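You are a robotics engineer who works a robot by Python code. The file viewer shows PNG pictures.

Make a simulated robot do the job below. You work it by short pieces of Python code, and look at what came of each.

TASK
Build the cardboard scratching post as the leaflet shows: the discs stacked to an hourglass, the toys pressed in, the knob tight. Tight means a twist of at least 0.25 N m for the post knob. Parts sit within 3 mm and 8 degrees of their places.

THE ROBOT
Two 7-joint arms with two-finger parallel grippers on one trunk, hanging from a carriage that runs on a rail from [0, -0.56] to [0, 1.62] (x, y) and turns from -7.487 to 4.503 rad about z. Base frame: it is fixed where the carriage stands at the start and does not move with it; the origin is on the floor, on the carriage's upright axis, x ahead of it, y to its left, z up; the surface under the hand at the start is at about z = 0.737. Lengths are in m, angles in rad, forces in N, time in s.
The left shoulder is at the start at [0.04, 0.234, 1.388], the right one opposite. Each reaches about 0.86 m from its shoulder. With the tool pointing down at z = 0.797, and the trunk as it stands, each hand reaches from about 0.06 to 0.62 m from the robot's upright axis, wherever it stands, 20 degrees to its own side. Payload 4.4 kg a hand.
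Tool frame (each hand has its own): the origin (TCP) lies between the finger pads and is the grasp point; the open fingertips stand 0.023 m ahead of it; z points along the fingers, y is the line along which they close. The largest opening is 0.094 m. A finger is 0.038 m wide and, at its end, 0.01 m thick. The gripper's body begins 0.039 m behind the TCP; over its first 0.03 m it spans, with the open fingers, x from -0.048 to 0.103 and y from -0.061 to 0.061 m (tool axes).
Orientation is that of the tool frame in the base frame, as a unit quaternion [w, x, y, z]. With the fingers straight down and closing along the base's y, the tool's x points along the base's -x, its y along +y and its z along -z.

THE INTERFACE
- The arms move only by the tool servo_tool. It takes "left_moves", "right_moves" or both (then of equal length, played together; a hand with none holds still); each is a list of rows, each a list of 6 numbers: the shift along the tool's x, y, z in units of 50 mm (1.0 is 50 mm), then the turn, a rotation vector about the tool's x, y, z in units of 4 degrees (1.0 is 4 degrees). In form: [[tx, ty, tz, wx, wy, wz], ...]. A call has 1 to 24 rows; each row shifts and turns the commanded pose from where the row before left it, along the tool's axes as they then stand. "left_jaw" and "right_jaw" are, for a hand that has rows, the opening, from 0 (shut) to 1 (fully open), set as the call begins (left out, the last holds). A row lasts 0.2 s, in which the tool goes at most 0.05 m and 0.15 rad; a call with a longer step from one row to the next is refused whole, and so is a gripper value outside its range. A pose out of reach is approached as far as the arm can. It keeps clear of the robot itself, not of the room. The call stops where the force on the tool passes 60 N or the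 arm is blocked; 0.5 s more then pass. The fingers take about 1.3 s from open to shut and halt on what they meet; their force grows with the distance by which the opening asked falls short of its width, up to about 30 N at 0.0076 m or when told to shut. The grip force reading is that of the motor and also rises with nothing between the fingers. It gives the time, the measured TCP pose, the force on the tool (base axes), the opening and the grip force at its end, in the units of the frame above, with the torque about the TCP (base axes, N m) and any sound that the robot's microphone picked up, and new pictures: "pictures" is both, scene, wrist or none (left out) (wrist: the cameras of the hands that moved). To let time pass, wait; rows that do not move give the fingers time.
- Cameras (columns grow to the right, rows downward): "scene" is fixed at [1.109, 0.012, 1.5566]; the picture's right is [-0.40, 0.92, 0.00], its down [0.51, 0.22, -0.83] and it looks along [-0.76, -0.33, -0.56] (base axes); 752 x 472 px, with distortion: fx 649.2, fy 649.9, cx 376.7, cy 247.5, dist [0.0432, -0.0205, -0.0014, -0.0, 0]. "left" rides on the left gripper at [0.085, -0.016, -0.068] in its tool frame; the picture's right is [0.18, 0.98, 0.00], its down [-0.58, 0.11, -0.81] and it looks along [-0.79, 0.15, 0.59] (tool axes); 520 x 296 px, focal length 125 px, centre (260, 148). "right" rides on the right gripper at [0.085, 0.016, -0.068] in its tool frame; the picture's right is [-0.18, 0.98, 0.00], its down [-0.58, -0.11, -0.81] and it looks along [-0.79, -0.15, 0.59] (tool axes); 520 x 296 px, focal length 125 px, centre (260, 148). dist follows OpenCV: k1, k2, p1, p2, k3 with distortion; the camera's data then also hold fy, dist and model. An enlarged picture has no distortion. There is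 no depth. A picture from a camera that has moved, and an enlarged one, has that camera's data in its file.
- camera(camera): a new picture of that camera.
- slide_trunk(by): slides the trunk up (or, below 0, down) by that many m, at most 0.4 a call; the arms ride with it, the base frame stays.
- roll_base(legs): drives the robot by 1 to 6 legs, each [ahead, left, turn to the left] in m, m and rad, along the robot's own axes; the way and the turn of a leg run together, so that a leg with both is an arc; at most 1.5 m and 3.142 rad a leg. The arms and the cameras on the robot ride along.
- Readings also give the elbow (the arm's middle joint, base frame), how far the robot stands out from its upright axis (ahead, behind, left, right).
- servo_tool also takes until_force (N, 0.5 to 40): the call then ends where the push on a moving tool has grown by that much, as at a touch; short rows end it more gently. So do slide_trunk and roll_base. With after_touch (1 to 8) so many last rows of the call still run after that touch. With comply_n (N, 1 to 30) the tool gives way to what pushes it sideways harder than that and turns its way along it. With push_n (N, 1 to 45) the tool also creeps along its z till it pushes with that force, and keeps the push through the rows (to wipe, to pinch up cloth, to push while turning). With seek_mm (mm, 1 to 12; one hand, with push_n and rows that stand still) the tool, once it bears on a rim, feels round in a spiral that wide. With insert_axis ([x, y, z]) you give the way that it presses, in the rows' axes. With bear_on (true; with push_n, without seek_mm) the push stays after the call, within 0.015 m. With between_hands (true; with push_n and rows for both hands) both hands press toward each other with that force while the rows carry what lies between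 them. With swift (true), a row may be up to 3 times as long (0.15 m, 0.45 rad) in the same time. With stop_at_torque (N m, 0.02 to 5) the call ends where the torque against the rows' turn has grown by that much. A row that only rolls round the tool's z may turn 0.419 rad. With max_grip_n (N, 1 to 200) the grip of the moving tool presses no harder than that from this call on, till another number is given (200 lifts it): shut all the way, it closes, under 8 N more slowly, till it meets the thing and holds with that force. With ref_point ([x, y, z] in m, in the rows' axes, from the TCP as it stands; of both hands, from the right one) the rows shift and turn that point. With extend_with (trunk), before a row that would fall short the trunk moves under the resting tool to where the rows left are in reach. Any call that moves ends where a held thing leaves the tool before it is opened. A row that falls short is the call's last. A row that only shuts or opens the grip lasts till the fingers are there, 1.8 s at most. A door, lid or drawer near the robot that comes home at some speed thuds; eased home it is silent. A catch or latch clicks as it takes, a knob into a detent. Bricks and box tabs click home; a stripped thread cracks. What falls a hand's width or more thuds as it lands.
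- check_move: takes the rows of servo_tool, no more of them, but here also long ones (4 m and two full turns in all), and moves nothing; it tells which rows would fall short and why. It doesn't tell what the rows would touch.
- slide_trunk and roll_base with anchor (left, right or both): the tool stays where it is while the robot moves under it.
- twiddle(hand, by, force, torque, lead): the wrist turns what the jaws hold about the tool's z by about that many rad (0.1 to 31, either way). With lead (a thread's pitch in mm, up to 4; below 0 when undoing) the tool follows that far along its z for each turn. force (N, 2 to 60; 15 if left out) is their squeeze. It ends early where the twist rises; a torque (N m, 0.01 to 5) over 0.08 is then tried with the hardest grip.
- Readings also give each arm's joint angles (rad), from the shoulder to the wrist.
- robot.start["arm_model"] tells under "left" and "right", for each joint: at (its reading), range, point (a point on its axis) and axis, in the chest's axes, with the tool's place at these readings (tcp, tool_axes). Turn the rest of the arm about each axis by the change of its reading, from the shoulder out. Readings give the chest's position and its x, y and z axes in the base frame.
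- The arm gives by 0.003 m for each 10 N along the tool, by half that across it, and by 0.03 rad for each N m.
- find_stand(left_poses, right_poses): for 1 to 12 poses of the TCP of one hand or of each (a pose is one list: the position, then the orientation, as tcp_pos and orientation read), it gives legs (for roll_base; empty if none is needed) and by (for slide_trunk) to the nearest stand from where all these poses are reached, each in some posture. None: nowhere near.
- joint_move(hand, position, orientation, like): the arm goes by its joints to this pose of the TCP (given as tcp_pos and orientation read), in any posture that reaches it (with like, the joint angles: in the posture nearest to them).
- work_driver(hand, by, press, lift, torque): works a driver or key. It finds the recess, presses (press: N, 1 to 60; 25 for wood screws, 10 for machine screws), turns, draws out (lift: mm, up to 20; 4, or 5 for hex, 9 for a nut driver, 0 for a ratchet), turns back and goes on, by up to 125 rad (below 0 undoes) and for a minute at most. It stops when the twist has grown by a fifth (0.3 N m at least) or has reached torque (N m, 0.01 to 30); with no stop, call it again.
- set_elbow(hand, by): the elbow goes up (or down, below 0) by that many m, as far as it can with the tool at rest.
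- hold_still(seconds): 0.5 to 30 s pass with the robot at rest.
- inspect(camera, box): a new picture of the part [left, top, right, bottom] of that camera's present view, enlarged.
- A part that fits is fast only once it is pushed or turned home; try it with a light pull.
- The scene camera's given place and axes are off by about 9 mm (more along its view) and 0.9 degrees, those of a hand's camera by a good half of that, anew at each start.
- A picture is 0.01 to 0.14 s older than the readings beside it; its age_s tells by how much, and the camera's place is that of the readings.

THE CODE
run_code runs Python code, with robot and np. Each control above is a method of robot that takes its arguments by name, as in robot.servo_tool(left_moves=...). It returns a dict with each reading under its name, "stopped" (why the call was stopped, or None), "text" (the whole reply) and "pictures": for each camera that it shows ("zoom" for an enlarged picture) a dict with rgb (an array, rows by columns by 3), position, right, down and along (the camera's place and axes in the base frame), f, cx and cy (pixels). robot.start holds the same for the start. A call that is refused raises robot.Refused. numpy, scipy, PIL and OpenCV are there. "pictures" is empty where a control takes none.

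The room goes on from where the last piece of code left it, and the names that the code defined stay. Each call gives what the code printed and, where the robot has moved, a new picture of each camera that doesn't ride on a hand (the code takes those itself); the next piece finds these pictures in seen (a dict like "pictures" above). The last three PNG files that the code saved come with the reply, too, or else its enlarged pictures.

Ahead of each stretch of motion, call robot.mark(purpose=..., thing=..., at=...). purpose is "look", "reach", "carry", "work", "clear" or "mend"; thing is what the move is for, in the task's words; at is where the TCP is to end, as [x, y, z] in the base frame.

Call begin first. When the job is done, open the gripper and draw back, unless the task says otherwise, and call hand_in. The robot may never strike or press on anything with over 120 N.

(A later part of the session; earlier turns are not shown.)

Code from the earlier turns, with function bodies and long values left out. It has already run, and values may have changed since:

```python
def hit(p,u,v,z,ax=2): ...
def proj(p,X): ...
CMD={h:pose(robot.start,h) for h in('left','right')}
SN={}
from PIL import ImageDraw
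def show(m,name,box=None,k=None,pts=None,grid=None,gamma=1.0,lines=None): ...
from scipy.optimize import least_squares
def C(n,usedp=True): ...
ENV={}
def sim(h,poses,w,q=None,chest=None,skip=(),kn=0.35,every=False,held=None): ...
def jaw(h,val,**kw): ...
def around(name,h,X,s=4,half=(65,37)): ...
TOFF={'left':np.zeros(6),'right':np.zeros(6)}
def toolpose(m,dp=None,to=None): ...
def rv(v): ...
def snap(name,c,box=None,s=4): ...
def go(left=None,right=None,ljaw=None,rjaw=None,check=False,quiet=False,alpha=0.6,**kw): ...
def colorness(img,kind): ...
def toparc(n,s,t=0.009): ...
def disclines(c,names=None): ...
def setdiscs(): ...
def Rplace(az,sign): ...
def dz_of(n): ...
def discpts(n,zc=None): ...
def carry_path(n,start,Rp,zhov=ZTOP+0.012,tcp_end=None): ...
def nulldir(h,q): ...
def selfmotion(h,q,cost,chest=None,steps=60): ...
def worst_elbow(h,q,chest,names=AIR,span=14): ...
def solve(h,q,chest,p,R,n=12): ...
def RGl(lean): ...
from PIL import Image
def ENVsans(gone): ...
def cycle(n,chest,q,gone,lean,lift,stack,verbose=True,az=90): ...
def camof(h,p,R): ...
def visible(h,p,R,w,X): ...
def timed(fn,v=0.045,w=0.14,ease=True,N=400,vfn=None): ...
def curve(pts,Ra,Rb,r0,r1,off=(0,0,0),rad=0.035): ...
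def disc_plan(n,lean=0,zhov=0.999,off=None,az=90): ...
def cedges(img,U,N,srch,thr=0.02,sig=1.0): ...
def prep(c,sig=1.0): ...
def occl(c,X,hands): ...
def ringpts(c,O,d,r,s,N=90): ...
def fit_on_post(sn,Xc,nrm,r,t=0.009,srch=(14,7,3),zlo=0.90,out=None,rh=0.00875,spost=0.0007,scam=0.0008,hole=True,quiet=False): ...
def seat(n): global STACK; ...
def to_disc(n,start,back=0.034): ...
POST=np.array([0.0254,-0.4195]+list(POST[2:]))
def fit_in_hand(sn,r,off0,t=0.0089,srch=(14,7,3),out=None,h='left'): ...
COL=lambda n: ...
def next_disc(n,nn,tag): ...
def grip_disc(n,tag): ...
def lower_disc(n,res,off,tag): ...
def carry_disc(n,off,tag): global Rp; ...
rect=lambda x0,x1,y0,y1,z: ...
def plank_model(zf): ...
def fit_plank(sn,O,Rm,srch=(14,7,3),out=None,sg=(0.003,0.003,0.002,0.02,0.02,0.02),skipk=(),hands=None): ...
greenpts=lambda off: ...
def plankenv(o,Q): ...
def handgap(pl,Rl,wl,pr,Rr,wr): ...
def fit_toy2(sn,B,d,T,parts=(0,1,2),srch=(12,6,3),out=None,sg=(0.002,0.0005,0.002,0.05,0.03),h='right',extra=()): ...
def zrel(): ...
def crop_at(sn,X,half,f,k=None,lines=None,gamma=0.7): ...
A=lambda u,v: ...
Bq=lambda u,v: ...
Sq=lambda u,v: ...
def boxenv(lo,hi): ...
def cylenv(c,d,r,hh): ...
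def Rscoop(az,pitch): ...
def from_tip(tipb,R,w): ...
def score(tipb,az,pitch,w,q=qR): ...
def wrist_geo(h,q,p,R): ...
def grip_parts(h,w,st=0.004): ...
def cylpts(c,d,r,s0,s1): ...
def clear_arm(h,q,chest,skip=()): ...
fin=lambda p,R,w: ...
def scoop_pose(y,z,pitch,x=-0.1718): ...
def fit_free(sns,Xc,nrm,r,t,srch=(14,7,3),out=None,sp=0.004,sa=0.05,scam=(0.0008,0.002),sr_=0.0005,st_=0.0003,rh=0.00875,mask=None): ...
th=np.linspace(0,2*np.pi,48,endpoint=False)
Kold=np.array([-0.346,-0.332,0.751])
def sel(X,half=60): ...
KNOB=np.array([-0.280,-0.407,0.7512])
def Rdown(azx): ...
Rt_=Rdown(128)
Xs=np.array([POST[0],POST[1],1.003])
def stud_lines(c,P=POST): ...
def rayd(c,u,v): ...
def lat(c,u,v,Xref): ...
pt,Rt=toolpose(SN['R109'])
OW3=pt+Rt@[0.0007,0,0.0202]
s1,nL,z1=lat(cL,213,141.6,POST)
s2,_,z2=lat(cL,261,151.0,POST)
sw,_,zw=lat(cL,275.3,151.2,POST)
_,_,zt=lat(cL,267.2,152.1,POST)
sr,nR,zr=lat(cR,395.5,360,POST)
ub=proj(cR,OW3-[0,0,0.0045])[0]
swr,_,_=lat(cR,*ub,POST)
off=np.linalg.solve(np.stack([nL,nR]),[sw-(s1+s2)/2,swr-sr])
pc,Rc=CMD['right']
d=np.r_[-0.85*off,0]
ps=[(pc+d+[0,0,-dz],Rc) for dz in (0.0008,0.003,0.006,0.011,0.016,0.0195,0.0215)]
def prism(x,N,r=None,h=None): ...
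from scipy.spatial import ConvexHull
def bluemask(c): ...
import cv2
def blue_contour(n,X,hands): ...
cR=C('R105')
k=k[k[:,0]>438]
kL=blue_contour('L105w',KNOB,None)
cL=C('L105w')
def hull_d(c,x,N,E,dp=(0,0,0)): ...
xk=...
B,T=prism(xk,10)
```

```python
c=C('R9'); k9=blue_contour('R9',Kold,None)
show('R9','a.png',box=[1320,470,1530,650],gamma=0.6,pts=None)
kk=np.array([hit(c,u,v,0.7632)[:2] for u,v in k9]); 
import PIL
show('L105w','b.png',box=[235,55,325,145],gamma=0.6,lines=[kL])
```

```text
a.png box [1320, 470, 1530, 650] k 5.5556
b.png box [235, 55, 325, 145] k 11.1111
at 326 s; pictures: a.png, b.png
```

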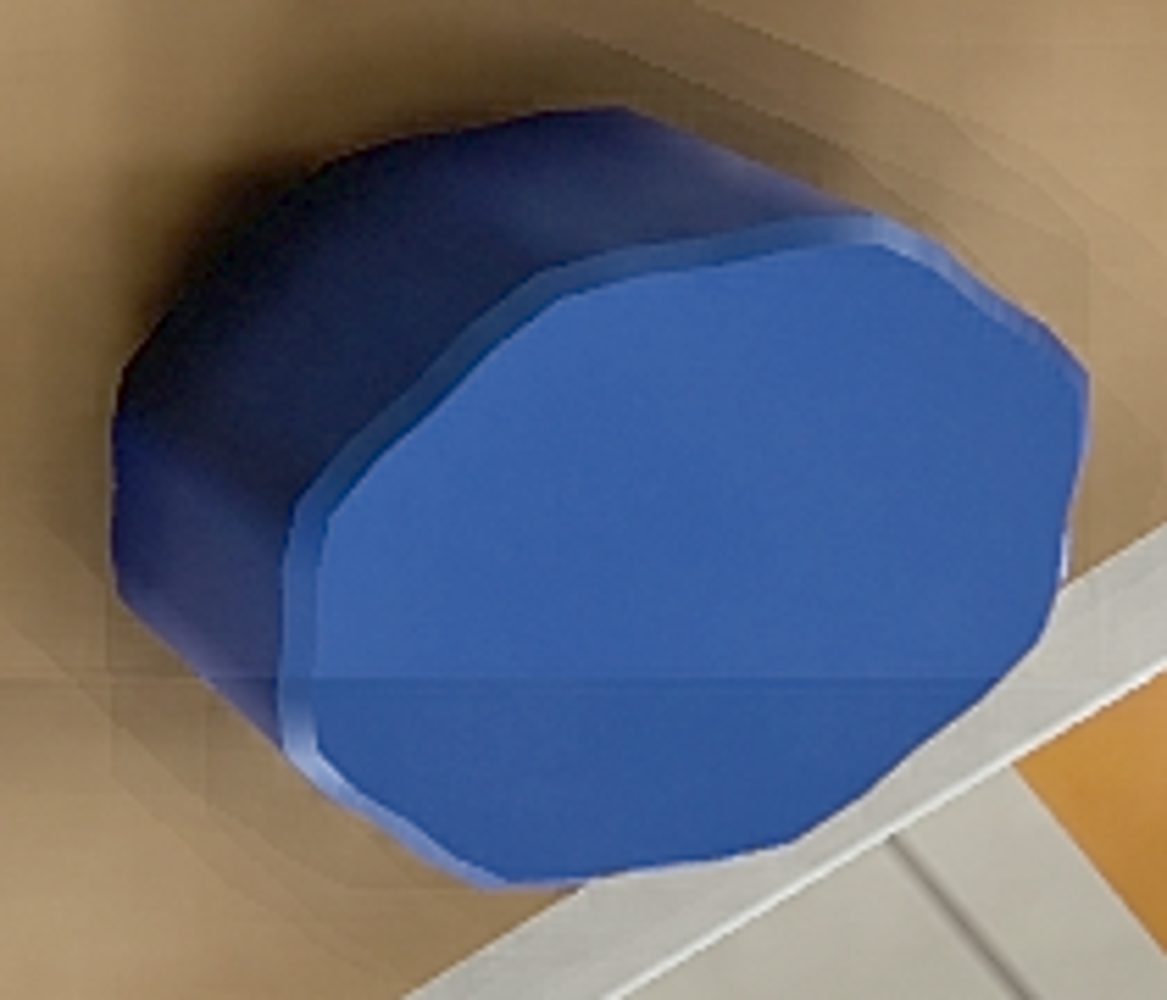

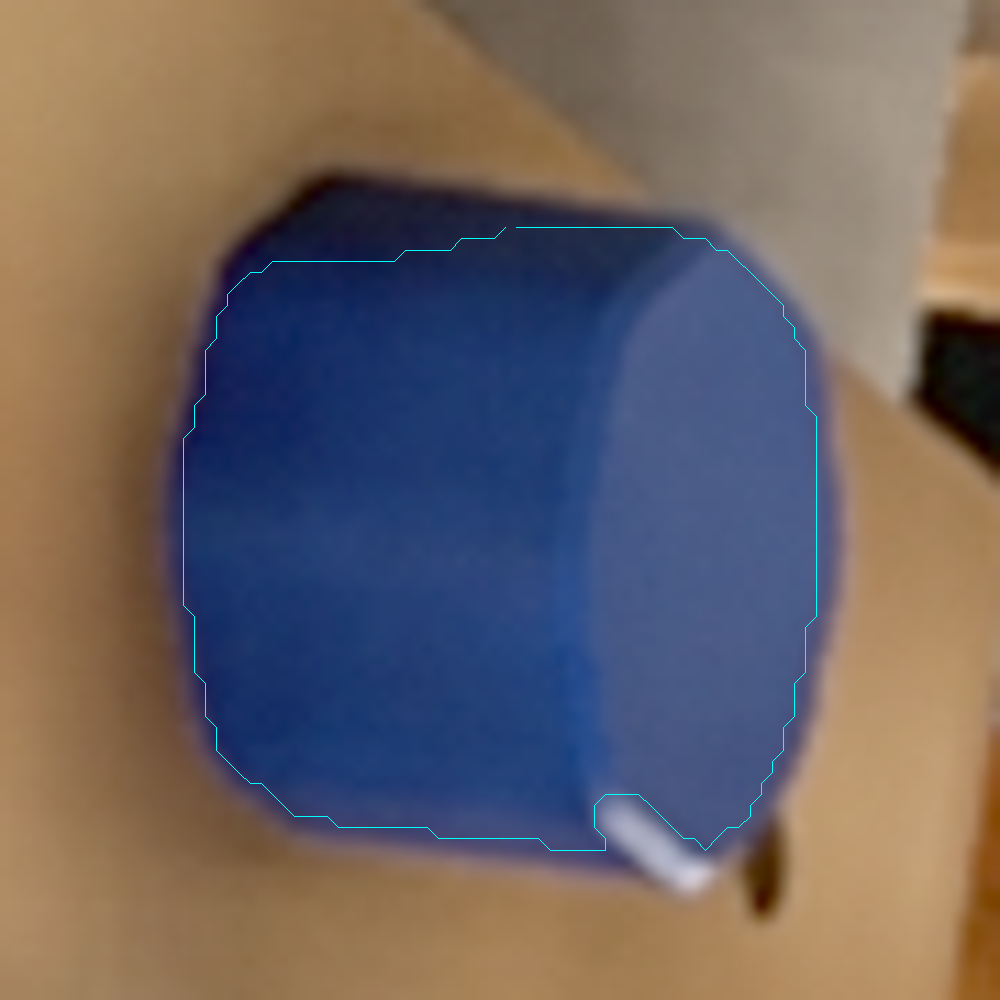

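```python
def knob_pts(O,Rk,r,h,ch=0.0012):
    a=2*np.pi*np.arange(8)/8; L=np.vstack([np.c_[rr*np.cos(a),rr*np.sin(a),np.full(8,z)] for rr,z in((r,0),(r,h-ch),(r-ch,h))]); return O+L@Rk.T
def fit_knob(sns,O0,yaw0,r0=0.0205,h0=0.024,srch=(10,5,3),sz=0.0003,stilt=0.0005,sr_=0.002,sh=0.002,scam=0.001,hands=None,out=None,masks=None,R0=np.eye(3)):
    cs=[C(s) for s in sns]; ims=[prep(c) for c in cs]; x=np.zeros(8+3*len(cs))
    scam=np.broadcast_to(scam,(len(cs),)); sg=np.array([0.004,0.004,sz,stilt,stilt,0.4,sr_,sh]+[s for s in scam for _ in range(3)])
    def model(x): return O0+x[:3],rv([x[3],x[4],0])@R0@rv([0,0,yaw0+x[5]]),r0+x[6],h0+x[7],[dict(c,position=c['position']+x[8+3*i:11+3*i]) for i,c in enumerate(cs)]
    for sr in srch:
      for rep in range(2):
        O,Rk,r,h,cc=model(x); V=knob_pts(O,Rk,r,h); ob=[]
        for i,c in enumerate(cc):
            U=proj(c,V); hv=ConvexHull(U).vertices; A,B_,T=[],[],[]
            for a,b in zip(hv,np.roll(hv,-1)):
                n=max(1,int(np.linalg.norm(U[a]-U[b])/2))
                for t in (np.arange(n)+0.5)/n: A.append(a);B_.append(b);T.append(t)
            A,B_,T=np.array(A),np.array(B_),np.array(T)[:,None]; X=V[A]*(1-T)+V[B_]*T; d=U[B_]-U[A]; N=np.c_[d[:,1],-d[:,0]]; N/=np.linalg.norm(N,axis=1)[:,None]
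            E,ok=cedges(ims[i],proj(c,X),N,sr)
            if hands and hands[i]: ok&=~occl(c,X,hands[i])
            if masks and masks[i]: ok&=masks[i](proj(c,X))
            ob.append((i,A[ok],B_[ok],T[ok],N[ok],E[ok]))
        def raw(x):
            O,Rk,r,h,cc=model(x); V=knob_pts(O,Rk,r,h); return [((proj(cc[i],V[A]*(1-T)+V[B_]*T)-E)*N).sum(1) for i,A,B_,T,N,E in ob]
        for it in range(4):
            W=[1/np.sqrt(1+(e/max(1,sr/4))**2)*min(1,np.sqrt(24/max(len(e),1))) for e in raw(x)]
            x=least_squares(lambda x:np.concatenate([w*e for w,e in zip(W,raw(x))]+[x/sg]),x,x_scale=sg,max_nfev=6).x
    O,Rk,r,h,cc=model(x); rs=raw(x)
    print('O',O.round(4),'axis',Rk[:,2].round(3),'vertex az',(np.degrees(np.arctan2(Rk[1,0],Rk[0,0]))%45).round(1),'r',r.round(4),'h',h.round(4),'cams',(x[8:]*1e3).round(1),[(len(e),np.median(np.abs(e)).round(2)) for e in rs])
    if out:
        V=knob_pts(O,Rk,r,h); M=Image.new('RGB',(680*len(cc),680))
        for i,c in enumerate(cc):
            U=proj(c,V); m=U.mean(0); hw=np.abs(U-m).max()*1.3; box=[int(m[0]-hw),int(m[1]-hw),int(m[0]-hw)+int(2*hw),int(m[1]-hw)+int(2*hw)]; k=680/int(2*hw)
            im=Image.fromarray((255*(c['rgb']/255.)**0.6).astype(np.uint8)).crop(box).resize((680,680),Image.BICUBIC); dr=ImageDraw.Draw(im)
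            for j in range(3): dr.line([tuple((U[8*j+q_%8]-box[:2])*k) for q_ in range(9)],fill=(0,255,255))
            for e in ob[i][5]: dr.point(tuple((e-box[:2])*k),fill=(255,0,0))
            M.paste(im,(680*i,0))
        M.save(out)
    return O,Rk,r,h,sum(np.minimum(e**2,4).mean() for e in rs)
for y0 in (0,0.26,0.52):
    res=fit_knob(['R9'],np.array([-0.346,-0.332,0.7392]),y0,scam=0.0003,out='a.png'); print(res[-1])
for y0 in (0,0.26,0.52):
    res=fit_knob(['R105','L105w'],np.array([-0.283,-0.406,0.7392]),y0,r0=0.0197,h0=0.023,masks=[lambda U:U[:,0]>438,None],out='b%d.png'%int(y0*4),scam=(0.0005,0.001)); print(res[-1])
```

```text
O [-0.3487 -0.3338  0.7392] axis [-0. -0.  1.] vertex az 34.7 r 0.0198 h 0.0231 cams [0. 0. 0.] [(234, np.float64(0.38))]
0.5641307711507856
O [-0.3482 -0.3345  0.7392] axis [-0.  0.  1.] vertex az 19.1 r 0.0195 h 0.0243 cams [0. 0. 0.] [(223, np.float64(1.03))]
1.6505223822639243
O [-0.3487 -0.3338  0.7392] axis [-0. -0.  1.] vertex az 34.6 r 0.0198 h 0.0231 cams [0. 0. 0.] [(233, np.float64(0.47))]
0.5963515037353304
O [-0.2839 -0.4068  0.739 ] axis [-0.  0.  1.] vertex az 14.6 r 0.0196 h 0.0227 cams [ 0.1 -0.6  0.6 -0.5  2.6  0. ] [(109, np.float64(0.47)), (98, np.float64(0.29))]
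0.6916520338550309
O [-0.2837 -0.4069  0.739 ] axis [-0.  0.  1.] vertex az 20.1 r 0.0197 h 0.0224 cams [ 0.1 -0.6  0.6 -0.4  2.4 -0.2] [(110, np.float64(0.24)), (98, np.float64(0.25))]
0.33755767454832303
O [-0.2838 -0.4069  0.739 ] axis [-0.  0.  1.] vertex az 20.6 r 0.0198 h 0.0223 cams [ 0.1 -0.6  0.6 -0.4  2.4 -0.2] [(109, np.float64(0.26)), (99, np.float64(0.25))]
0.4080304525174839
at 326 s; pictures: b0.png, b1.png, b2.png
```

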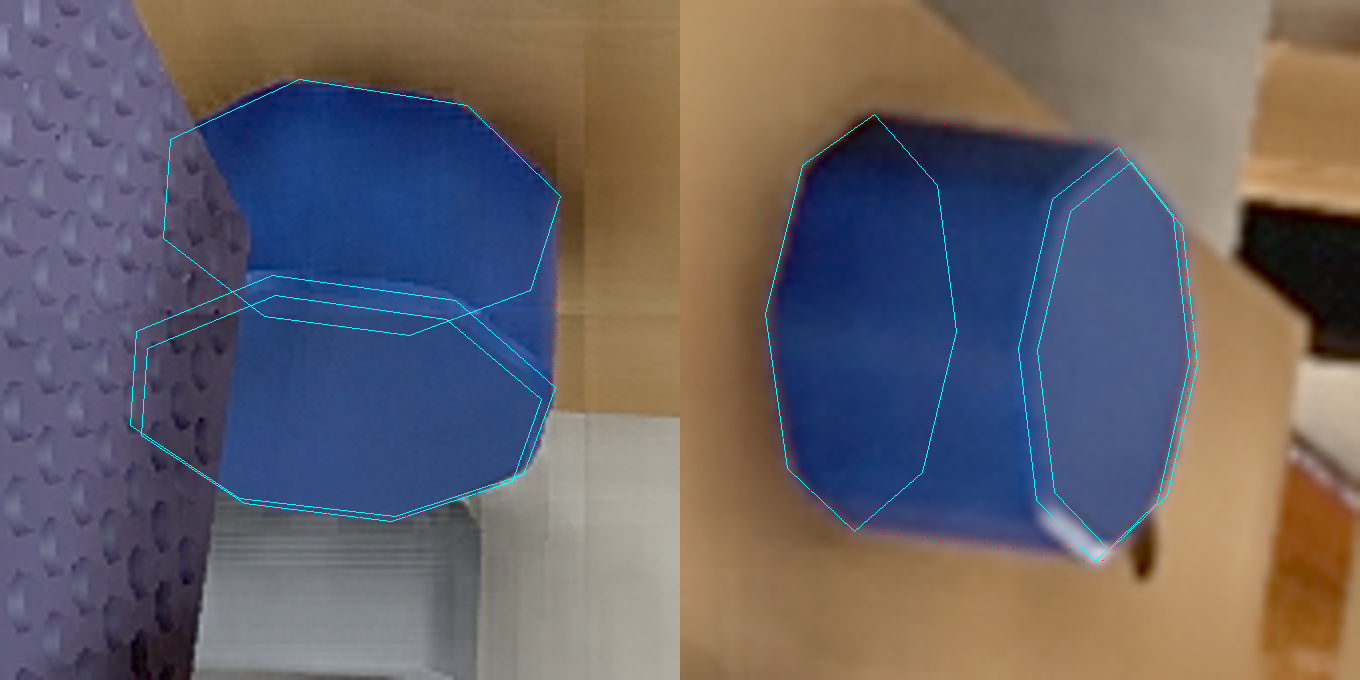

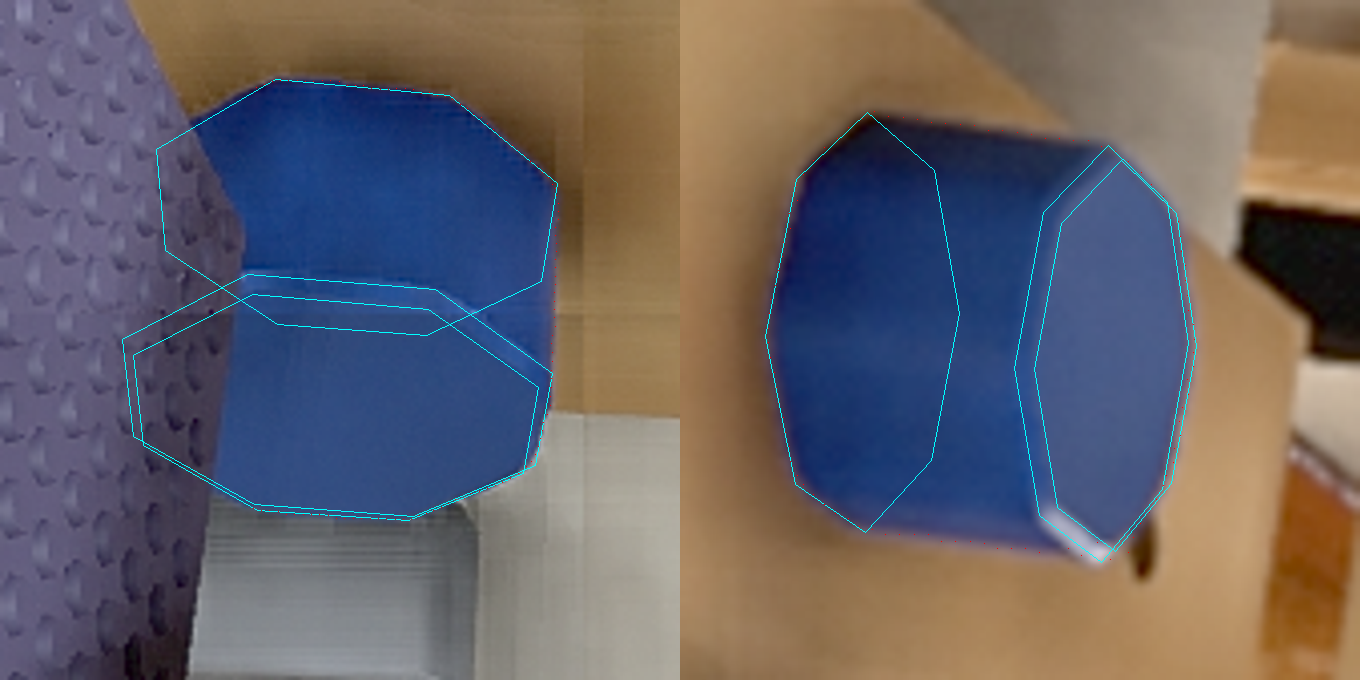

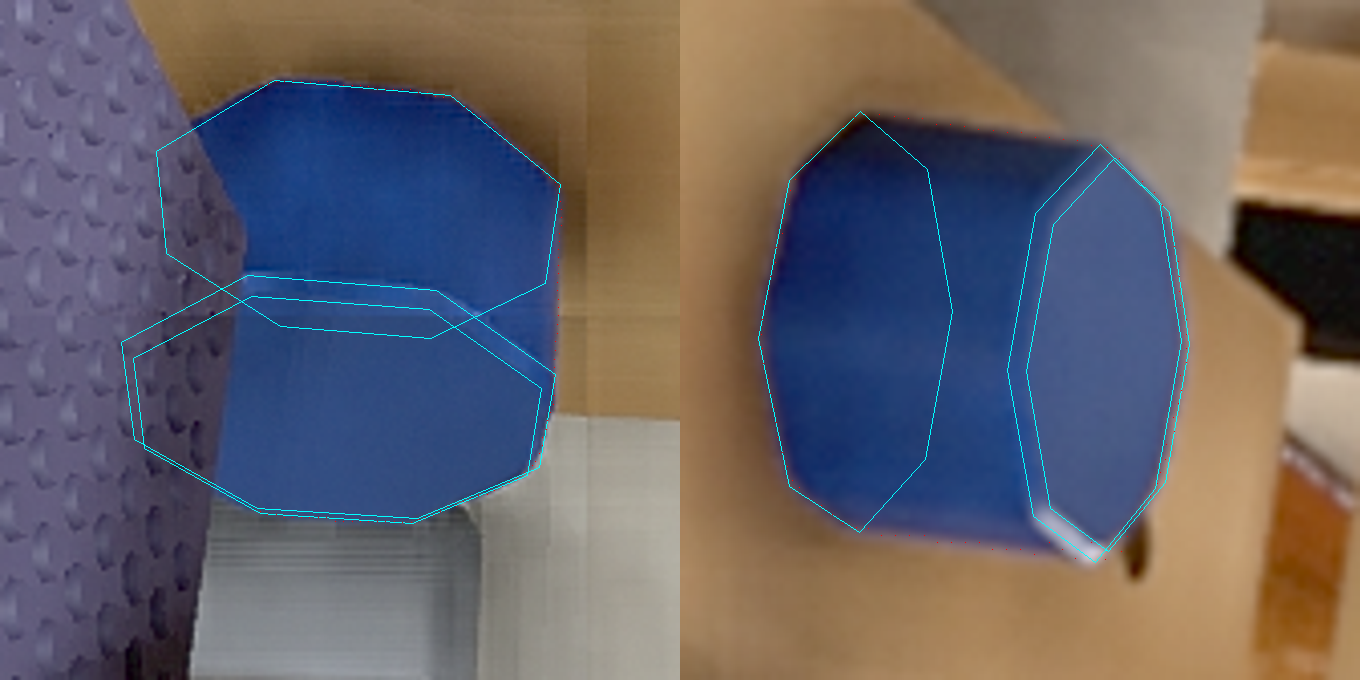

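```python
KNOB=np.array([-0.2835,-0.4078,0.7392]); ENV['knob']=cylenv(KNOB+[0,0,0.0115],[0,0,1],0.0197,0.0115)
ENV['s_washer']=cylenv([POST[0],POST[1],0.990],[0,0,1],0.0188,0.0045)
p,R=CMD['right']; Rk_=Rdown(132.5); KO=0.056
hov=np.array([KNOB[0],KNOB[1],0.7622+0.023+0.012])
fn=curve([p,p+[0,0,0.036],[-0.085,-0.43,1.045],[-0.20,-0.42,0.95],hov+[0,0,0.06],hov],R,Rk_,0.04,0.05,rad=0.035)
ps=timed(fn,0.04,0.125,vfn=lambda u:min(0.042,0.02+0.25*u,0.02+0.15*(1-u)))
q=sim('right',ps,KO); rr=go(right=ps,check=True); assert 'every row is in reach' in rr['text']
robot.mark(purpose='clear',thing='washer',at=[float(v) for v in p+[0,0,0.036]])
r=jaw('right',KO/0.094)
around('L111','left',Xs,6,(43,25)); snap('R111','right',[195,50,325,160],6)
robot.mark(purpose='reach',thing='post knob',at=[float(KNOB[0]),float(KNOB[1]),0.7655])
r=go(right=ps)
snap('R112','right',[195,50,325,160],6); around('L112','left',Xs,6,(43,25))
pt,Rt=toolpose(SN['R112'])
res=fit_knob(['R112'],KNOB,np.radians(20),r0=0.0197,h0=0.023,sz=0.002,sr_=0.0002,sh=0.0004,scam=0.00001,hands=[[('right',pt,Rt,KO)]],out='a.png')
print('rel tool',(Rt.T@(res[0]-pt)).round(4))
show('R111','b.png',gamma=0.6); show('L112','c.png',gamma=0.6)
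```

```text
right 14 rows; ikerr 0.0000 maxdq 0.16 lim 0.18 q [-0.19  1.19 -1.05  1.62  0.6  -0.52  0.79] elb [-0.423 -0.385  1.254] [(11.4, 'f-', 's_washer', 0), (11.7, 'f+', 's_washer', 0), (14.6, 'f+', 'knob', 13), (14.6, 'f-', 'knob', 13), (19.1, 'f+', 's_plate', 0), (19.2, 'f-', 's_plate', 0), (19.3, 'f+', 'post', 1)]
every row is in reach
t 326.5 stopped: None
  right [ 0.0261 -0.4199  1.0116] z [-0.001 -0.001 -1.   ] y [ 0.784  0.621 -0.001] F [0.3, -0.4, 0.4] M [-0.02, 0.03, -0.01] w 0.0556 g 0.1 elb [-0.3003, -0.4096, 1.1589] q [0.223, 0.82, -0.73, 2.162, 0.752, -1.688, 0.935]
right err mm [-0.7 -1.8 -0.2] deg [-0.03  0.08  0.09]
t 329.7 stopped: None
  right [-0.2846 -0.4092  0.7975] z [-0.001 -0.001 -1.   ] y [ 0.736  0.677 -0.001] F [0.0, -0.3, -0.2] M [0.02, 0.03, -0.02] w 0.0556 g 0.1 elb [-0.4389, -0.3546, 1.2408] q [-0.393, 1.127, -0.754, 1.621, 0.667, -0.595, 0.602]
O [-0.2843 -0.4074  0.7393] axis [0. 0. 1.] vertex az 16.9 r 0.0198 h 0.0227 cams [ 0. -0. -0.] [(393, np.float64(0.47))]
rel tool [0.0021 0.0015 0.0573]
b.png box [0, 0, 780, 660] k 1.5152
c.png box [0, 0, 520, 300] k 2.6923
at 330 s; pictures: scene, a.png, b.png, c.png
```

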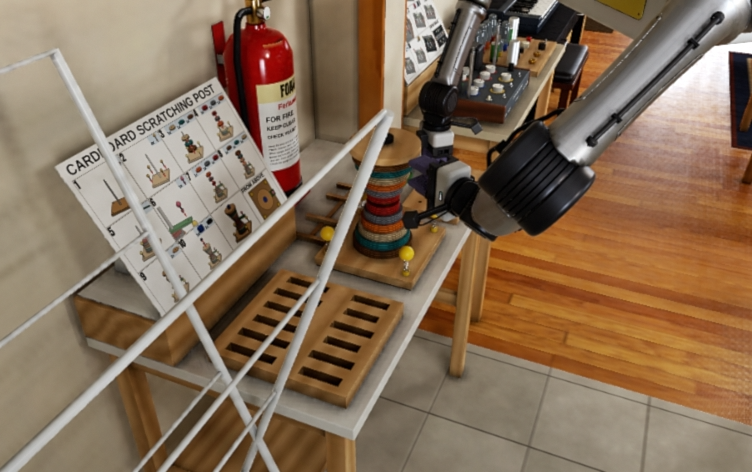

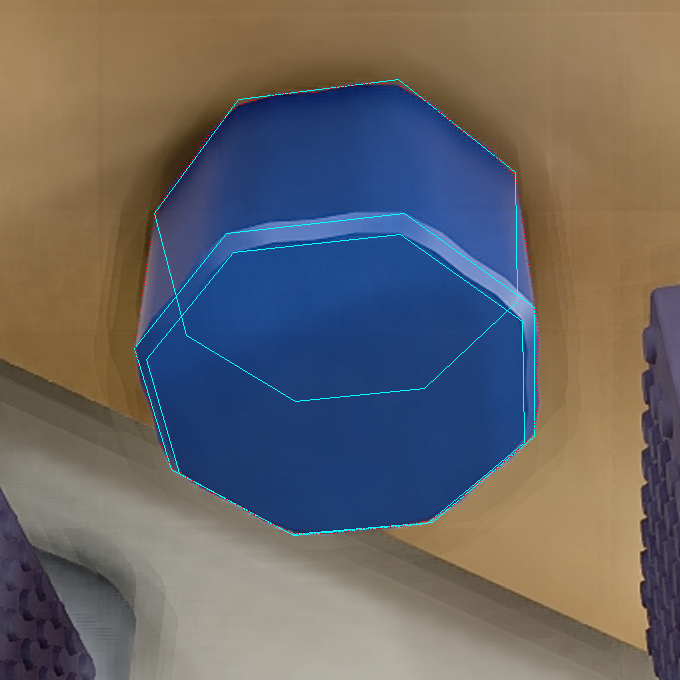

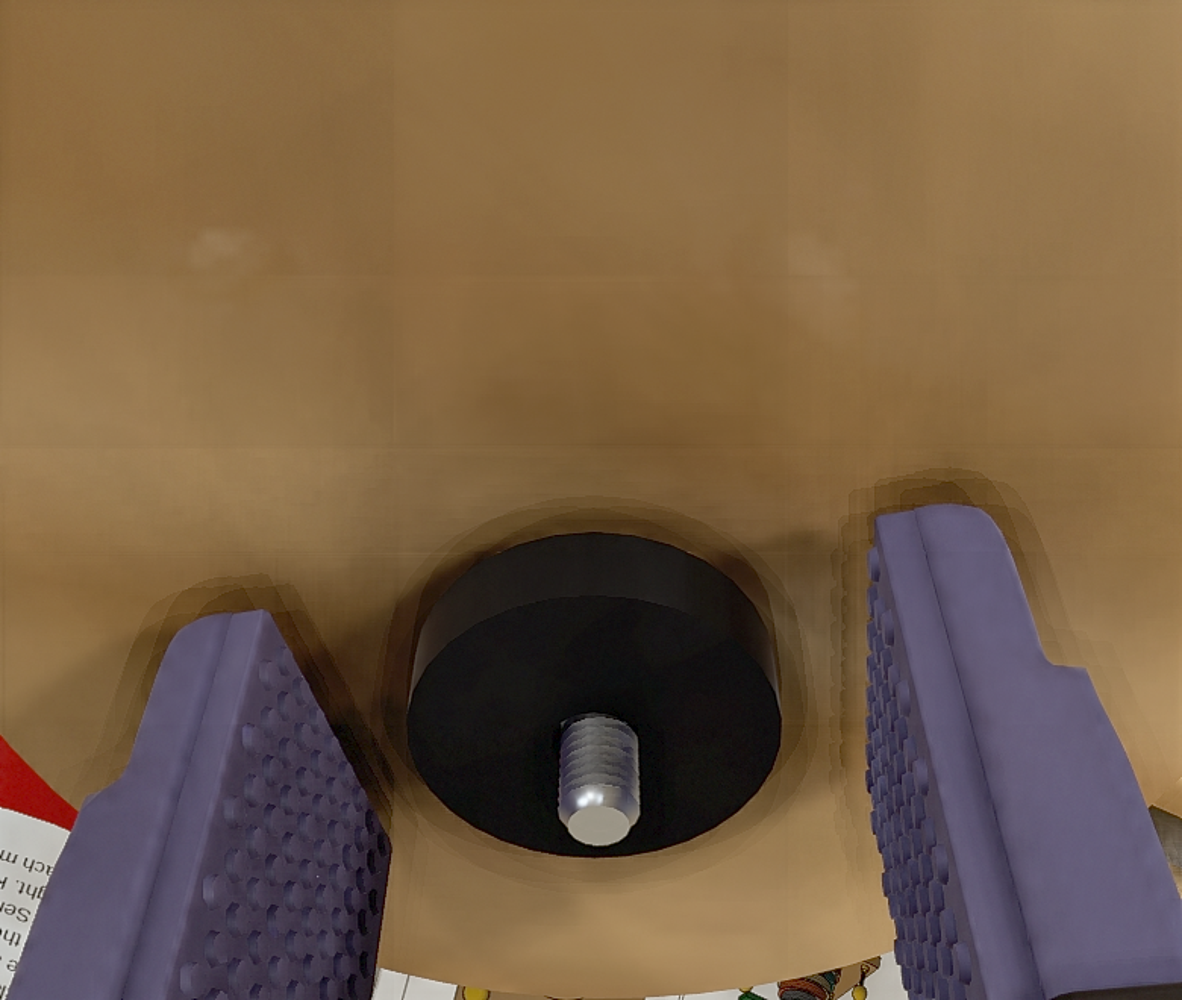

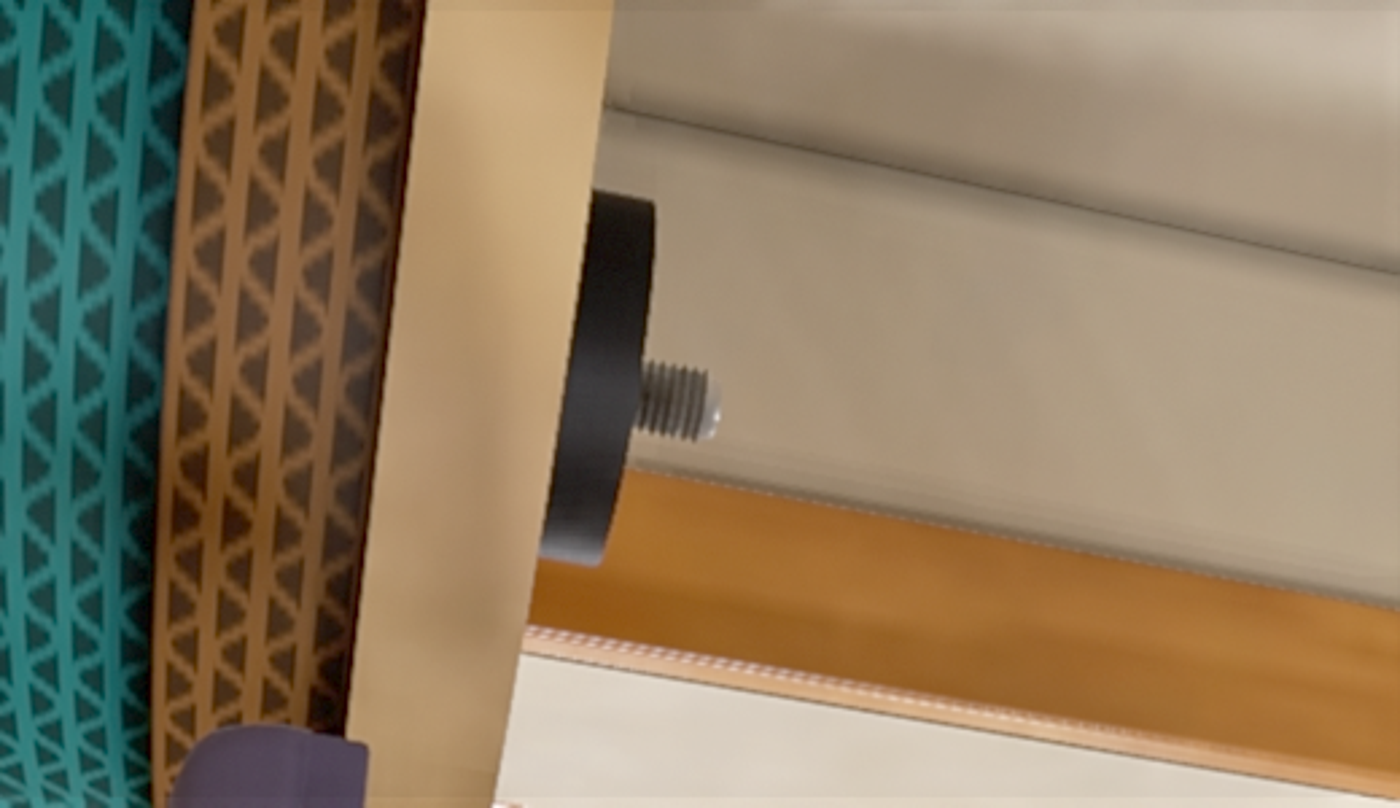

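```python
pc,Rc=CMD['right']; d=Rt@np.array([0.0021,0.0015,0])*0.85; d[2]=0; Rk_=Rdown(130)
ps=[(pc+d*k+[0,0,-dz],Rk_) for k,dz in ((0.8,0.009),(1,0.021),(1,0.0298))]
r=go(right=ps,alpha=0.4)
snap('R113','right',[195,60,325,170],6); pt,Rt=toolpose(SN['R113'])
res=fit_knob(['R113'],pt+Rt@[0,0,0.0275],np.radians(17),r0=0.0198,h0=0.0227,sz=0.002,sr_=0.0001,sh=0.0002,scam=0.00001,hands=[[('right',pt,Rt,KO)]],out='a.png')
print('rel tool',(Rt.T@(res[0]-pt)).round(4))
```

```text
right err mm [0.8 0.2 0.8] deg [-0.07  0.    0.07]
t 330.8 stopped: None
  right [-0.2834 -0.4066  0.7692] z [ 0.001 -0.001 -1.   ] y [ 0.765  0.644 -0.   ] F [0.5, 0.6, 0.2] M [-0.02, -0.02, -0.01] w 0.0556 g 0.0 elb [-0.4252, -0.3415, 1.2161] q [-0.354, 1.045, -0.768, 1.511, 0.679, -0.576, 0.574]
O [-0.2842 -0.4069  0.7393] axis [ 0. -0.  1.] vertex az 16.0 r 0.0198 h 0.0225 cams [0. 0. 0.] [(435, np.float64(0.51))]
rel tool [-0.     -0.001   0.0278]
at 331 s; pictures: scene, a.png
```

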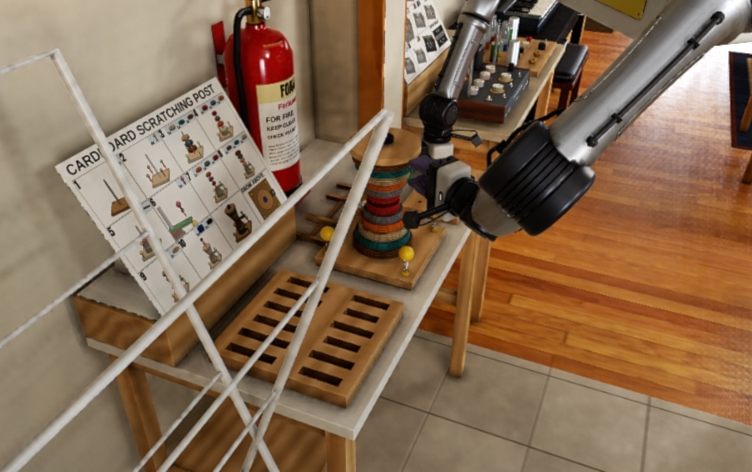

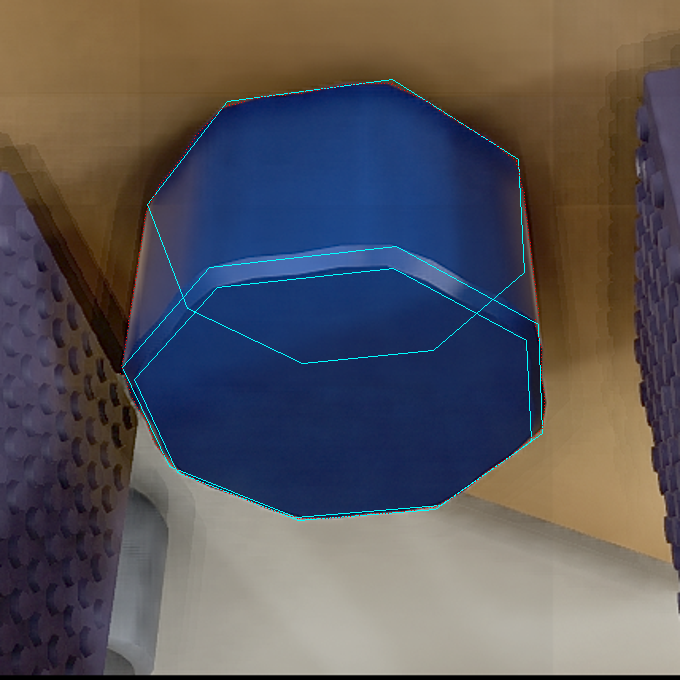

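```python
print(TOFF)
r=jaw('right',0.0,max_grip_n=200)
snap('R114','right',[195,60,325,170],6); pt,Rt=toolpose(SN['R114']); wk=r['right_gripper_width']
res=fit_knob(['R114'],pt+Rt@[0,0,0.0278],np.radians(17),r0=0.0198,h0=0.0226,sz=0.002,stilt=0.01,sr_=0.0001,sh=0.0002,scam=0.00001,hands=[[('right',pt,Rt,wk)]],out='a.png')
OFFK=Rt.T@(res[0]-pt); print('rel tool',OFFK.round(4),(Rt.T@res[1][:,2]).round(3))
```

```text
{'left': array([-0.0013, -0.0005,  0.0011,  0.    , -0.0006, -0.0002]), 'right': array([-0.0015, -0.0008,  0.0004, -0.0001,  0.0003,  0.0002])}
t 332.0 stopped: None
  right [-0.2835 -0.4066  0.7693] z [ 0.001 -0.001 -1.   ] y [ 0.765  0.644 -0.   ] F [-0.9, -0.6, -0.3] M [0.01, -0.04, 0.0] w 0.0389 g 30.2 elb [-0.4276, -0.3427, 1.2158] q [-0.354, 1.045, -0.768, 1.511, 0.679, -0.576, 0.574]
O [-0.2836 -0.4061  0.7392] axis [ 0.005 -0.006  1.   ] vertex az 17.0 r 0.0198 h 0.0225 cams [ 0. -0.  0.] [(231, np.float64(0.47))]
rel tool [0.0002 0.0001 0.0279] [-0.008 -0.001 -1.   ]
at 332 s; pictures: scene, a.png
```

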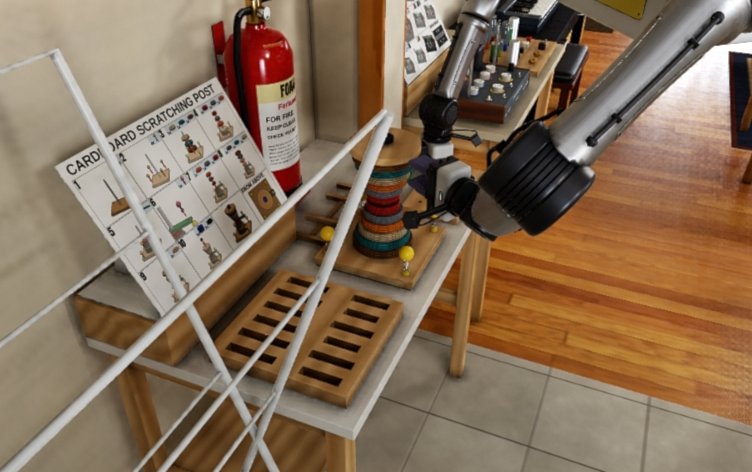

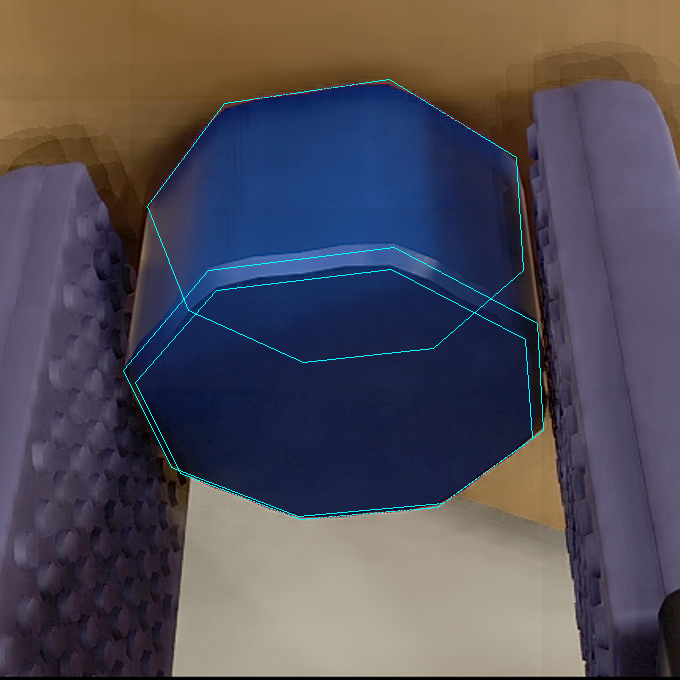

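```python
ENV.pop('knob'); OFFK=np.array([0.0001,0.0,0.0279])
heldK=np.concatenate([OFFK+np.stack([0.0197*np.cos(th),0.0197*np.sin(th),np.full(48,s)],1) for s in(0,-0.0226)]+[OFFK[None]])
# washer against stud, from R111
c=C('R111'); Ow,dW,xW=fit_free(['R111'],np.array([POST[0],POST[1],0.990]),np.array([0,0,1.]),0.01874,0.0045,srch=(10,5,3),scam=(0.00001,),sa=0.001,sr_=0.00003,st_=0.00005,rh=0.0044,out=None)
St=hit(c,599.5/1.5152,824.5/1.5152,Ow[2]+0.0045+0.0102); print('washer-stud (right cam)',((Ow-St)[:2]*1e3).round(2))
p,R=CMD['right']; c0=p+R@OFFK; goal=np.array([POST[0],POST[1],1.0048+0.008])
for azx in (275,295):
    Rt_=Rdown(azx)
    fn=curve([c0,c0+[0,0,0.06],[-0.19,-0.42,0.94],[-0.09,-0.435,1.026],goal+[-0.015,0,0.010],goal],R,Rt_,0.025,0.02,OFFK,rad=0.04)
    ps=timed(fn,0.04,0.135,vfn=lambda u:0.04 if u<0.8 else 0.04-0.027*(u-0.8)/0.2)
    q=sim('right',ps,0.0389,held=heldK)
    if len(ps)<=24: rr=go(right=ps,check=True)
```

```text
O [ 0.0246 -0.4189  0.9891] nrm [ 0. -0.  1.] dr,dt,drh [-0.    0.01  0.03] cams [ 0. -0.  0.] [(0, 'd', 160, np.float64(0.24)), (0, 'h', 39, np.float64(0.67))]
washer-stud (right cam) [-0.65 -0.08]
right 22 rows; ikerr 0.0000 maxdq 0.14 lim 0.17 q [ 0.58  0.99 -1.13  2.23  0.91 -1.53 -1.41] elb [-0.295 -0.476  1.234] [(8.8, 'held', 'post', 21), (18.3, 'held', 's_washer', 21), (20.7, 'f-', 'post', 20), (21.3, 'f+', 'post', 21), (23.2, 'f-', 's_washer', 21), (23.2, 'f+', 's_washer', 21), (24.4, 'held', 'pboard', 0)]
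every row is in reach
right 25 rows; ikerr 0.0000 maxdq 0.13 lim 0.17 q [ 0.61  1.   -1.17  2.23  0.92 -1.52 -1.74] elb [-0.294 -0.48   1.239] [(8.8, 'held', 'post', 24), (18.3, 'held', 's_washer', 24), (20.8, 'f-', 'post', 24), (21.5, 'f+', 'post', 24), (23.2, 'f-', 's_washer', 24), (23.2, 'f+', 's_washer', 24), (23.9, 'held', 'pboard', 0)]
at 332 s; pictures: scene
```

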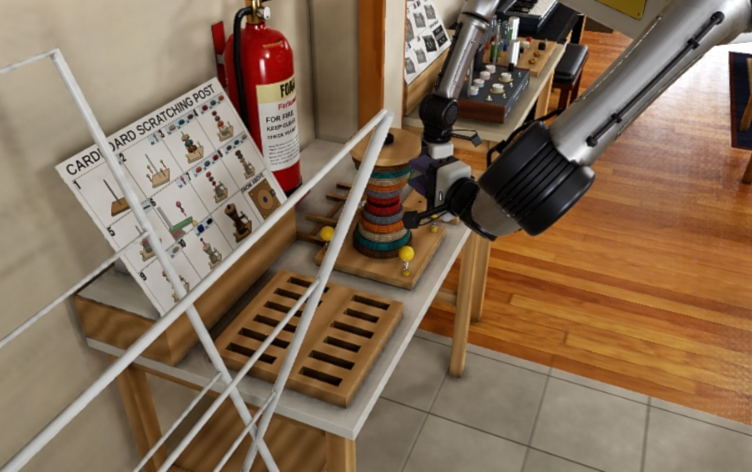

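```python
Rt_=Rdown(275)
fn=curve([c0,c0+[0,0,0.06],[-0.19,-0.42,0.94],[-0.09,-0.435,1.026],goal+[-0.015,0,0.010],goal],R,Rt_,0.025,0.02,OFFK,rad=0.04)
ps=timed(fn,0.04,0.135,vfn=lambda u:0.04 if u<0.8 else 0.04-0.027*(u-0.8)/0.2)
robot.mark(purpose='carry',thing='post knob',at=[float(POST[0]),float(POST[1]),1.031])
r=go(right=ps)
around('L115','left',Xs,6,(43,25)); snap('R115','right',[195,50,325,170],6)
show('L115','a.png',box=[190,60,380,250],gamma=0.5,grid=10); show('R115','b.png',gamma=0.6)
```

```text
right err mm [ 0.2 -0.7 -0.4] deg [ 0.07 -0.25 -0.24]
t 336.9 stopped: None
  right [ 0.0246 -0.4199  1.0407] z [ 0.004  0.001 -1.   ] y [-0.997 -0.083 -0.004] F [-0.9, -0.4, -0.5] M [0.02, -0.03, -0.04] w 0.0389 g 29.9 elb [-0.3004, -0.451, 1.2022] q [0.412, 0.934, -0.92, 2.225, 0.873, -1.623, -1.484]
a.png box [190, 60, 380, 250] k 5.2632
b.png box [0, 0, 780, 720] k 1.3889
at 337 s; pictures: scene, a.png, b.png
```

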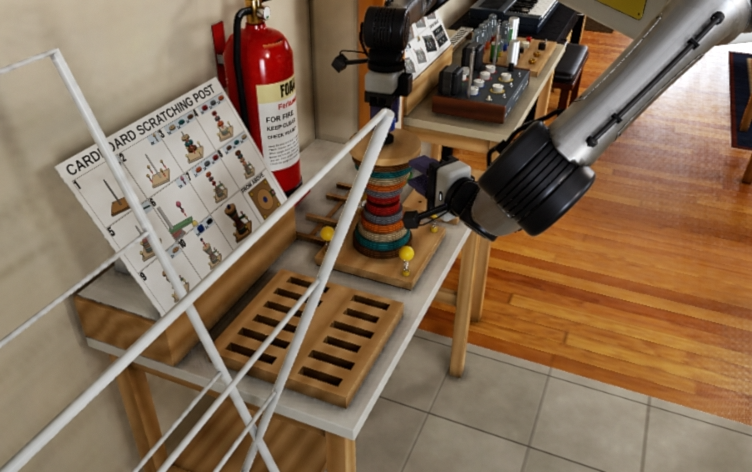

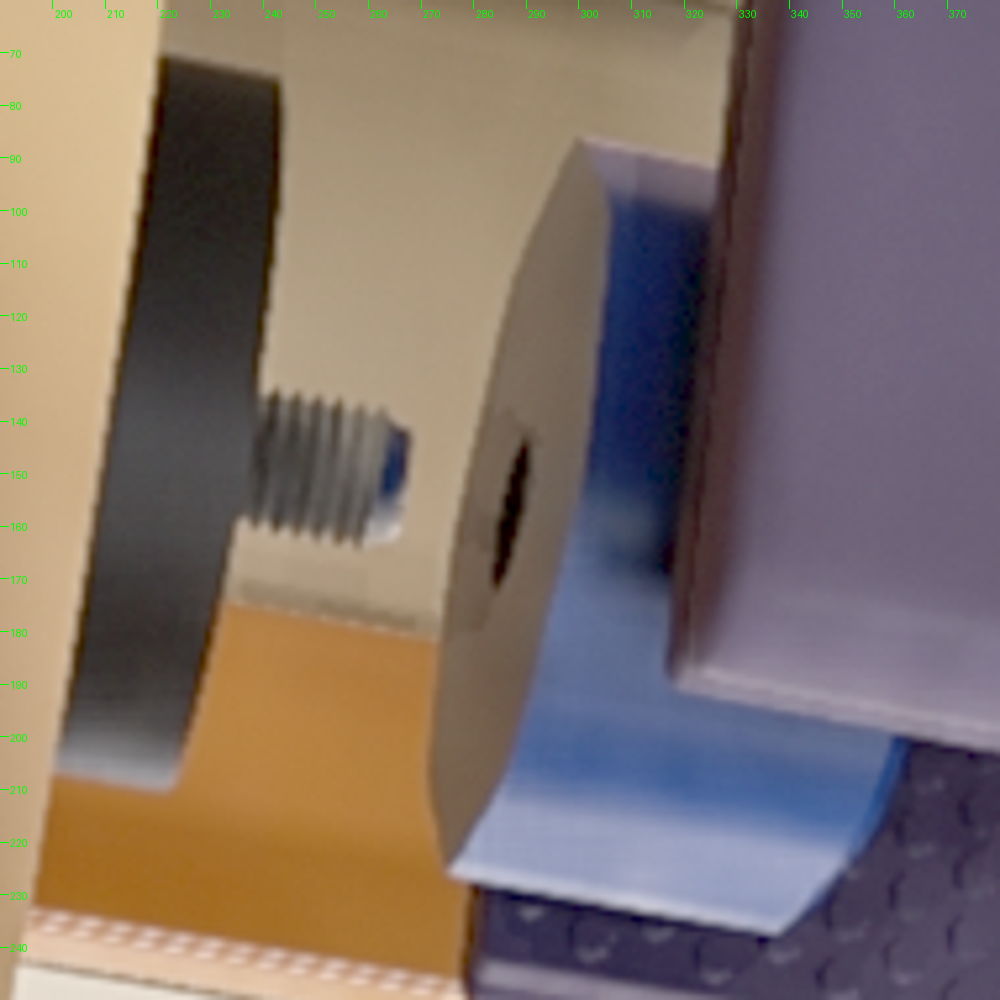

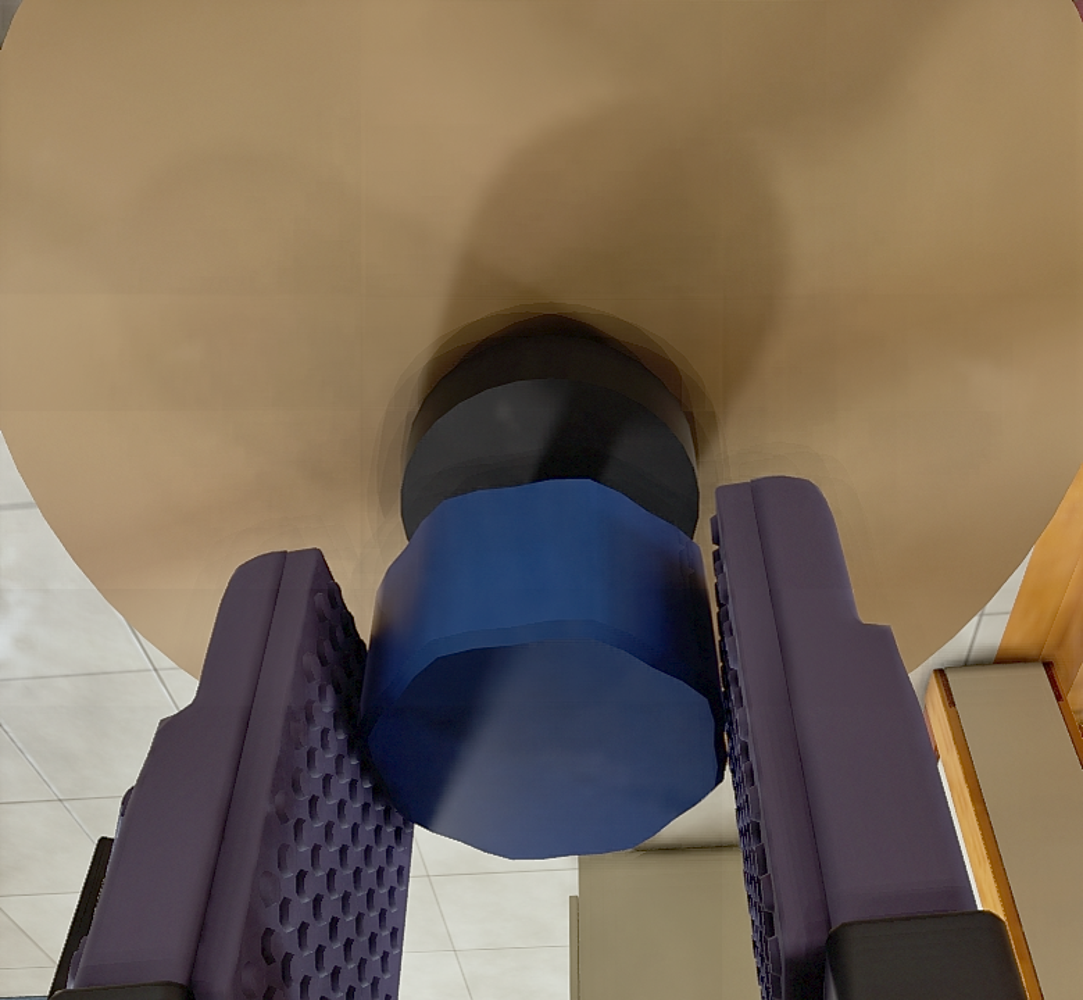

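```python
cL,cR=C('L115'),C('R115'); pt,Rt=toolpose(SN['R115'])
s2,nL,z2=lat(cL,259,150.7,POST); _,_,zt=lat(cL,267,152,POST); sk,_,zk=lat(cL,287.4,157.6,POST)
wl=(lat(cL,242,75.0,POST)[0]+lat(cL,223.5,210.4,POST)[0])/2
print('left: stud',round(s2*1e3,2),'washer',round(wl*1e3,2),'knob',round(sk*1e3,2),'gap',round((zk-zt)*1e3,1),nL)
n128=np.array([np.cos(np.radians(38)),np.sin(np.radians(38))])
ws=np.linalg.solve(np.stack([nL,n128]),[wl-s2,(Ow-St)[:2]@n128]); print('washer-stud',(ws*1e3).round(2))
a1,nR,_=lat(cR,289.1,357,POST); a2,_,_=lat(cR,503.3,352,POST); sr=(a1+a2)/2-ws@nR
res=fit_knob(['R115'],pt+Rt@OFFK,np.radians(17+145),r0=0.0198,h0=0.0226,sz=0.002,stilt=0.01,sr_=0.0001,sh=0.0002,scam=0.00001,srch=(5,3),hands=[[('right',pt,Rt,wk)]])
print('rel tool',(Rt.T@(res[0]-pt)).round(4),(Rt.T@res[1][:,2]).round(3))
skr=lat(cR,*proj(cR,pt+Rt@OFFK)[0],POST)[0]; print('right: washer dia',round(abs(a1-a2)*1e3,2),'stud',round(sr*1e3,2),'knob',round(skr*1e3,2))
off=np.linalg.solve(np.stack([nL,nR]),[sk-s2,skr-sr]); print('knob - stud mm',(off*1e3).round(2))
```

```text
left: stud 0.13 washer 0.29 knob -0.29 gap 6.6 [ 0.5379 -0.843 ]
washer-stud [-0.38 -0.43]
O [ 0.0265 -0.4208  1.012 ] axis [-0.001  0.007  1.   ] vertex az 26.9 r 0.0198 h 0.0226 cams [0. 0. 0.] [(230, np.float64(0.28))]
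rel tool [0.0003 0.0001 0.0279] [-0.008 -0.004 -1.   ]
right: washer dia 39.15 stud -1.27 knob -1.35
knob - stud mm [0.14 0.59]
at 337 s; pictures: none, as the robot has not moved
```

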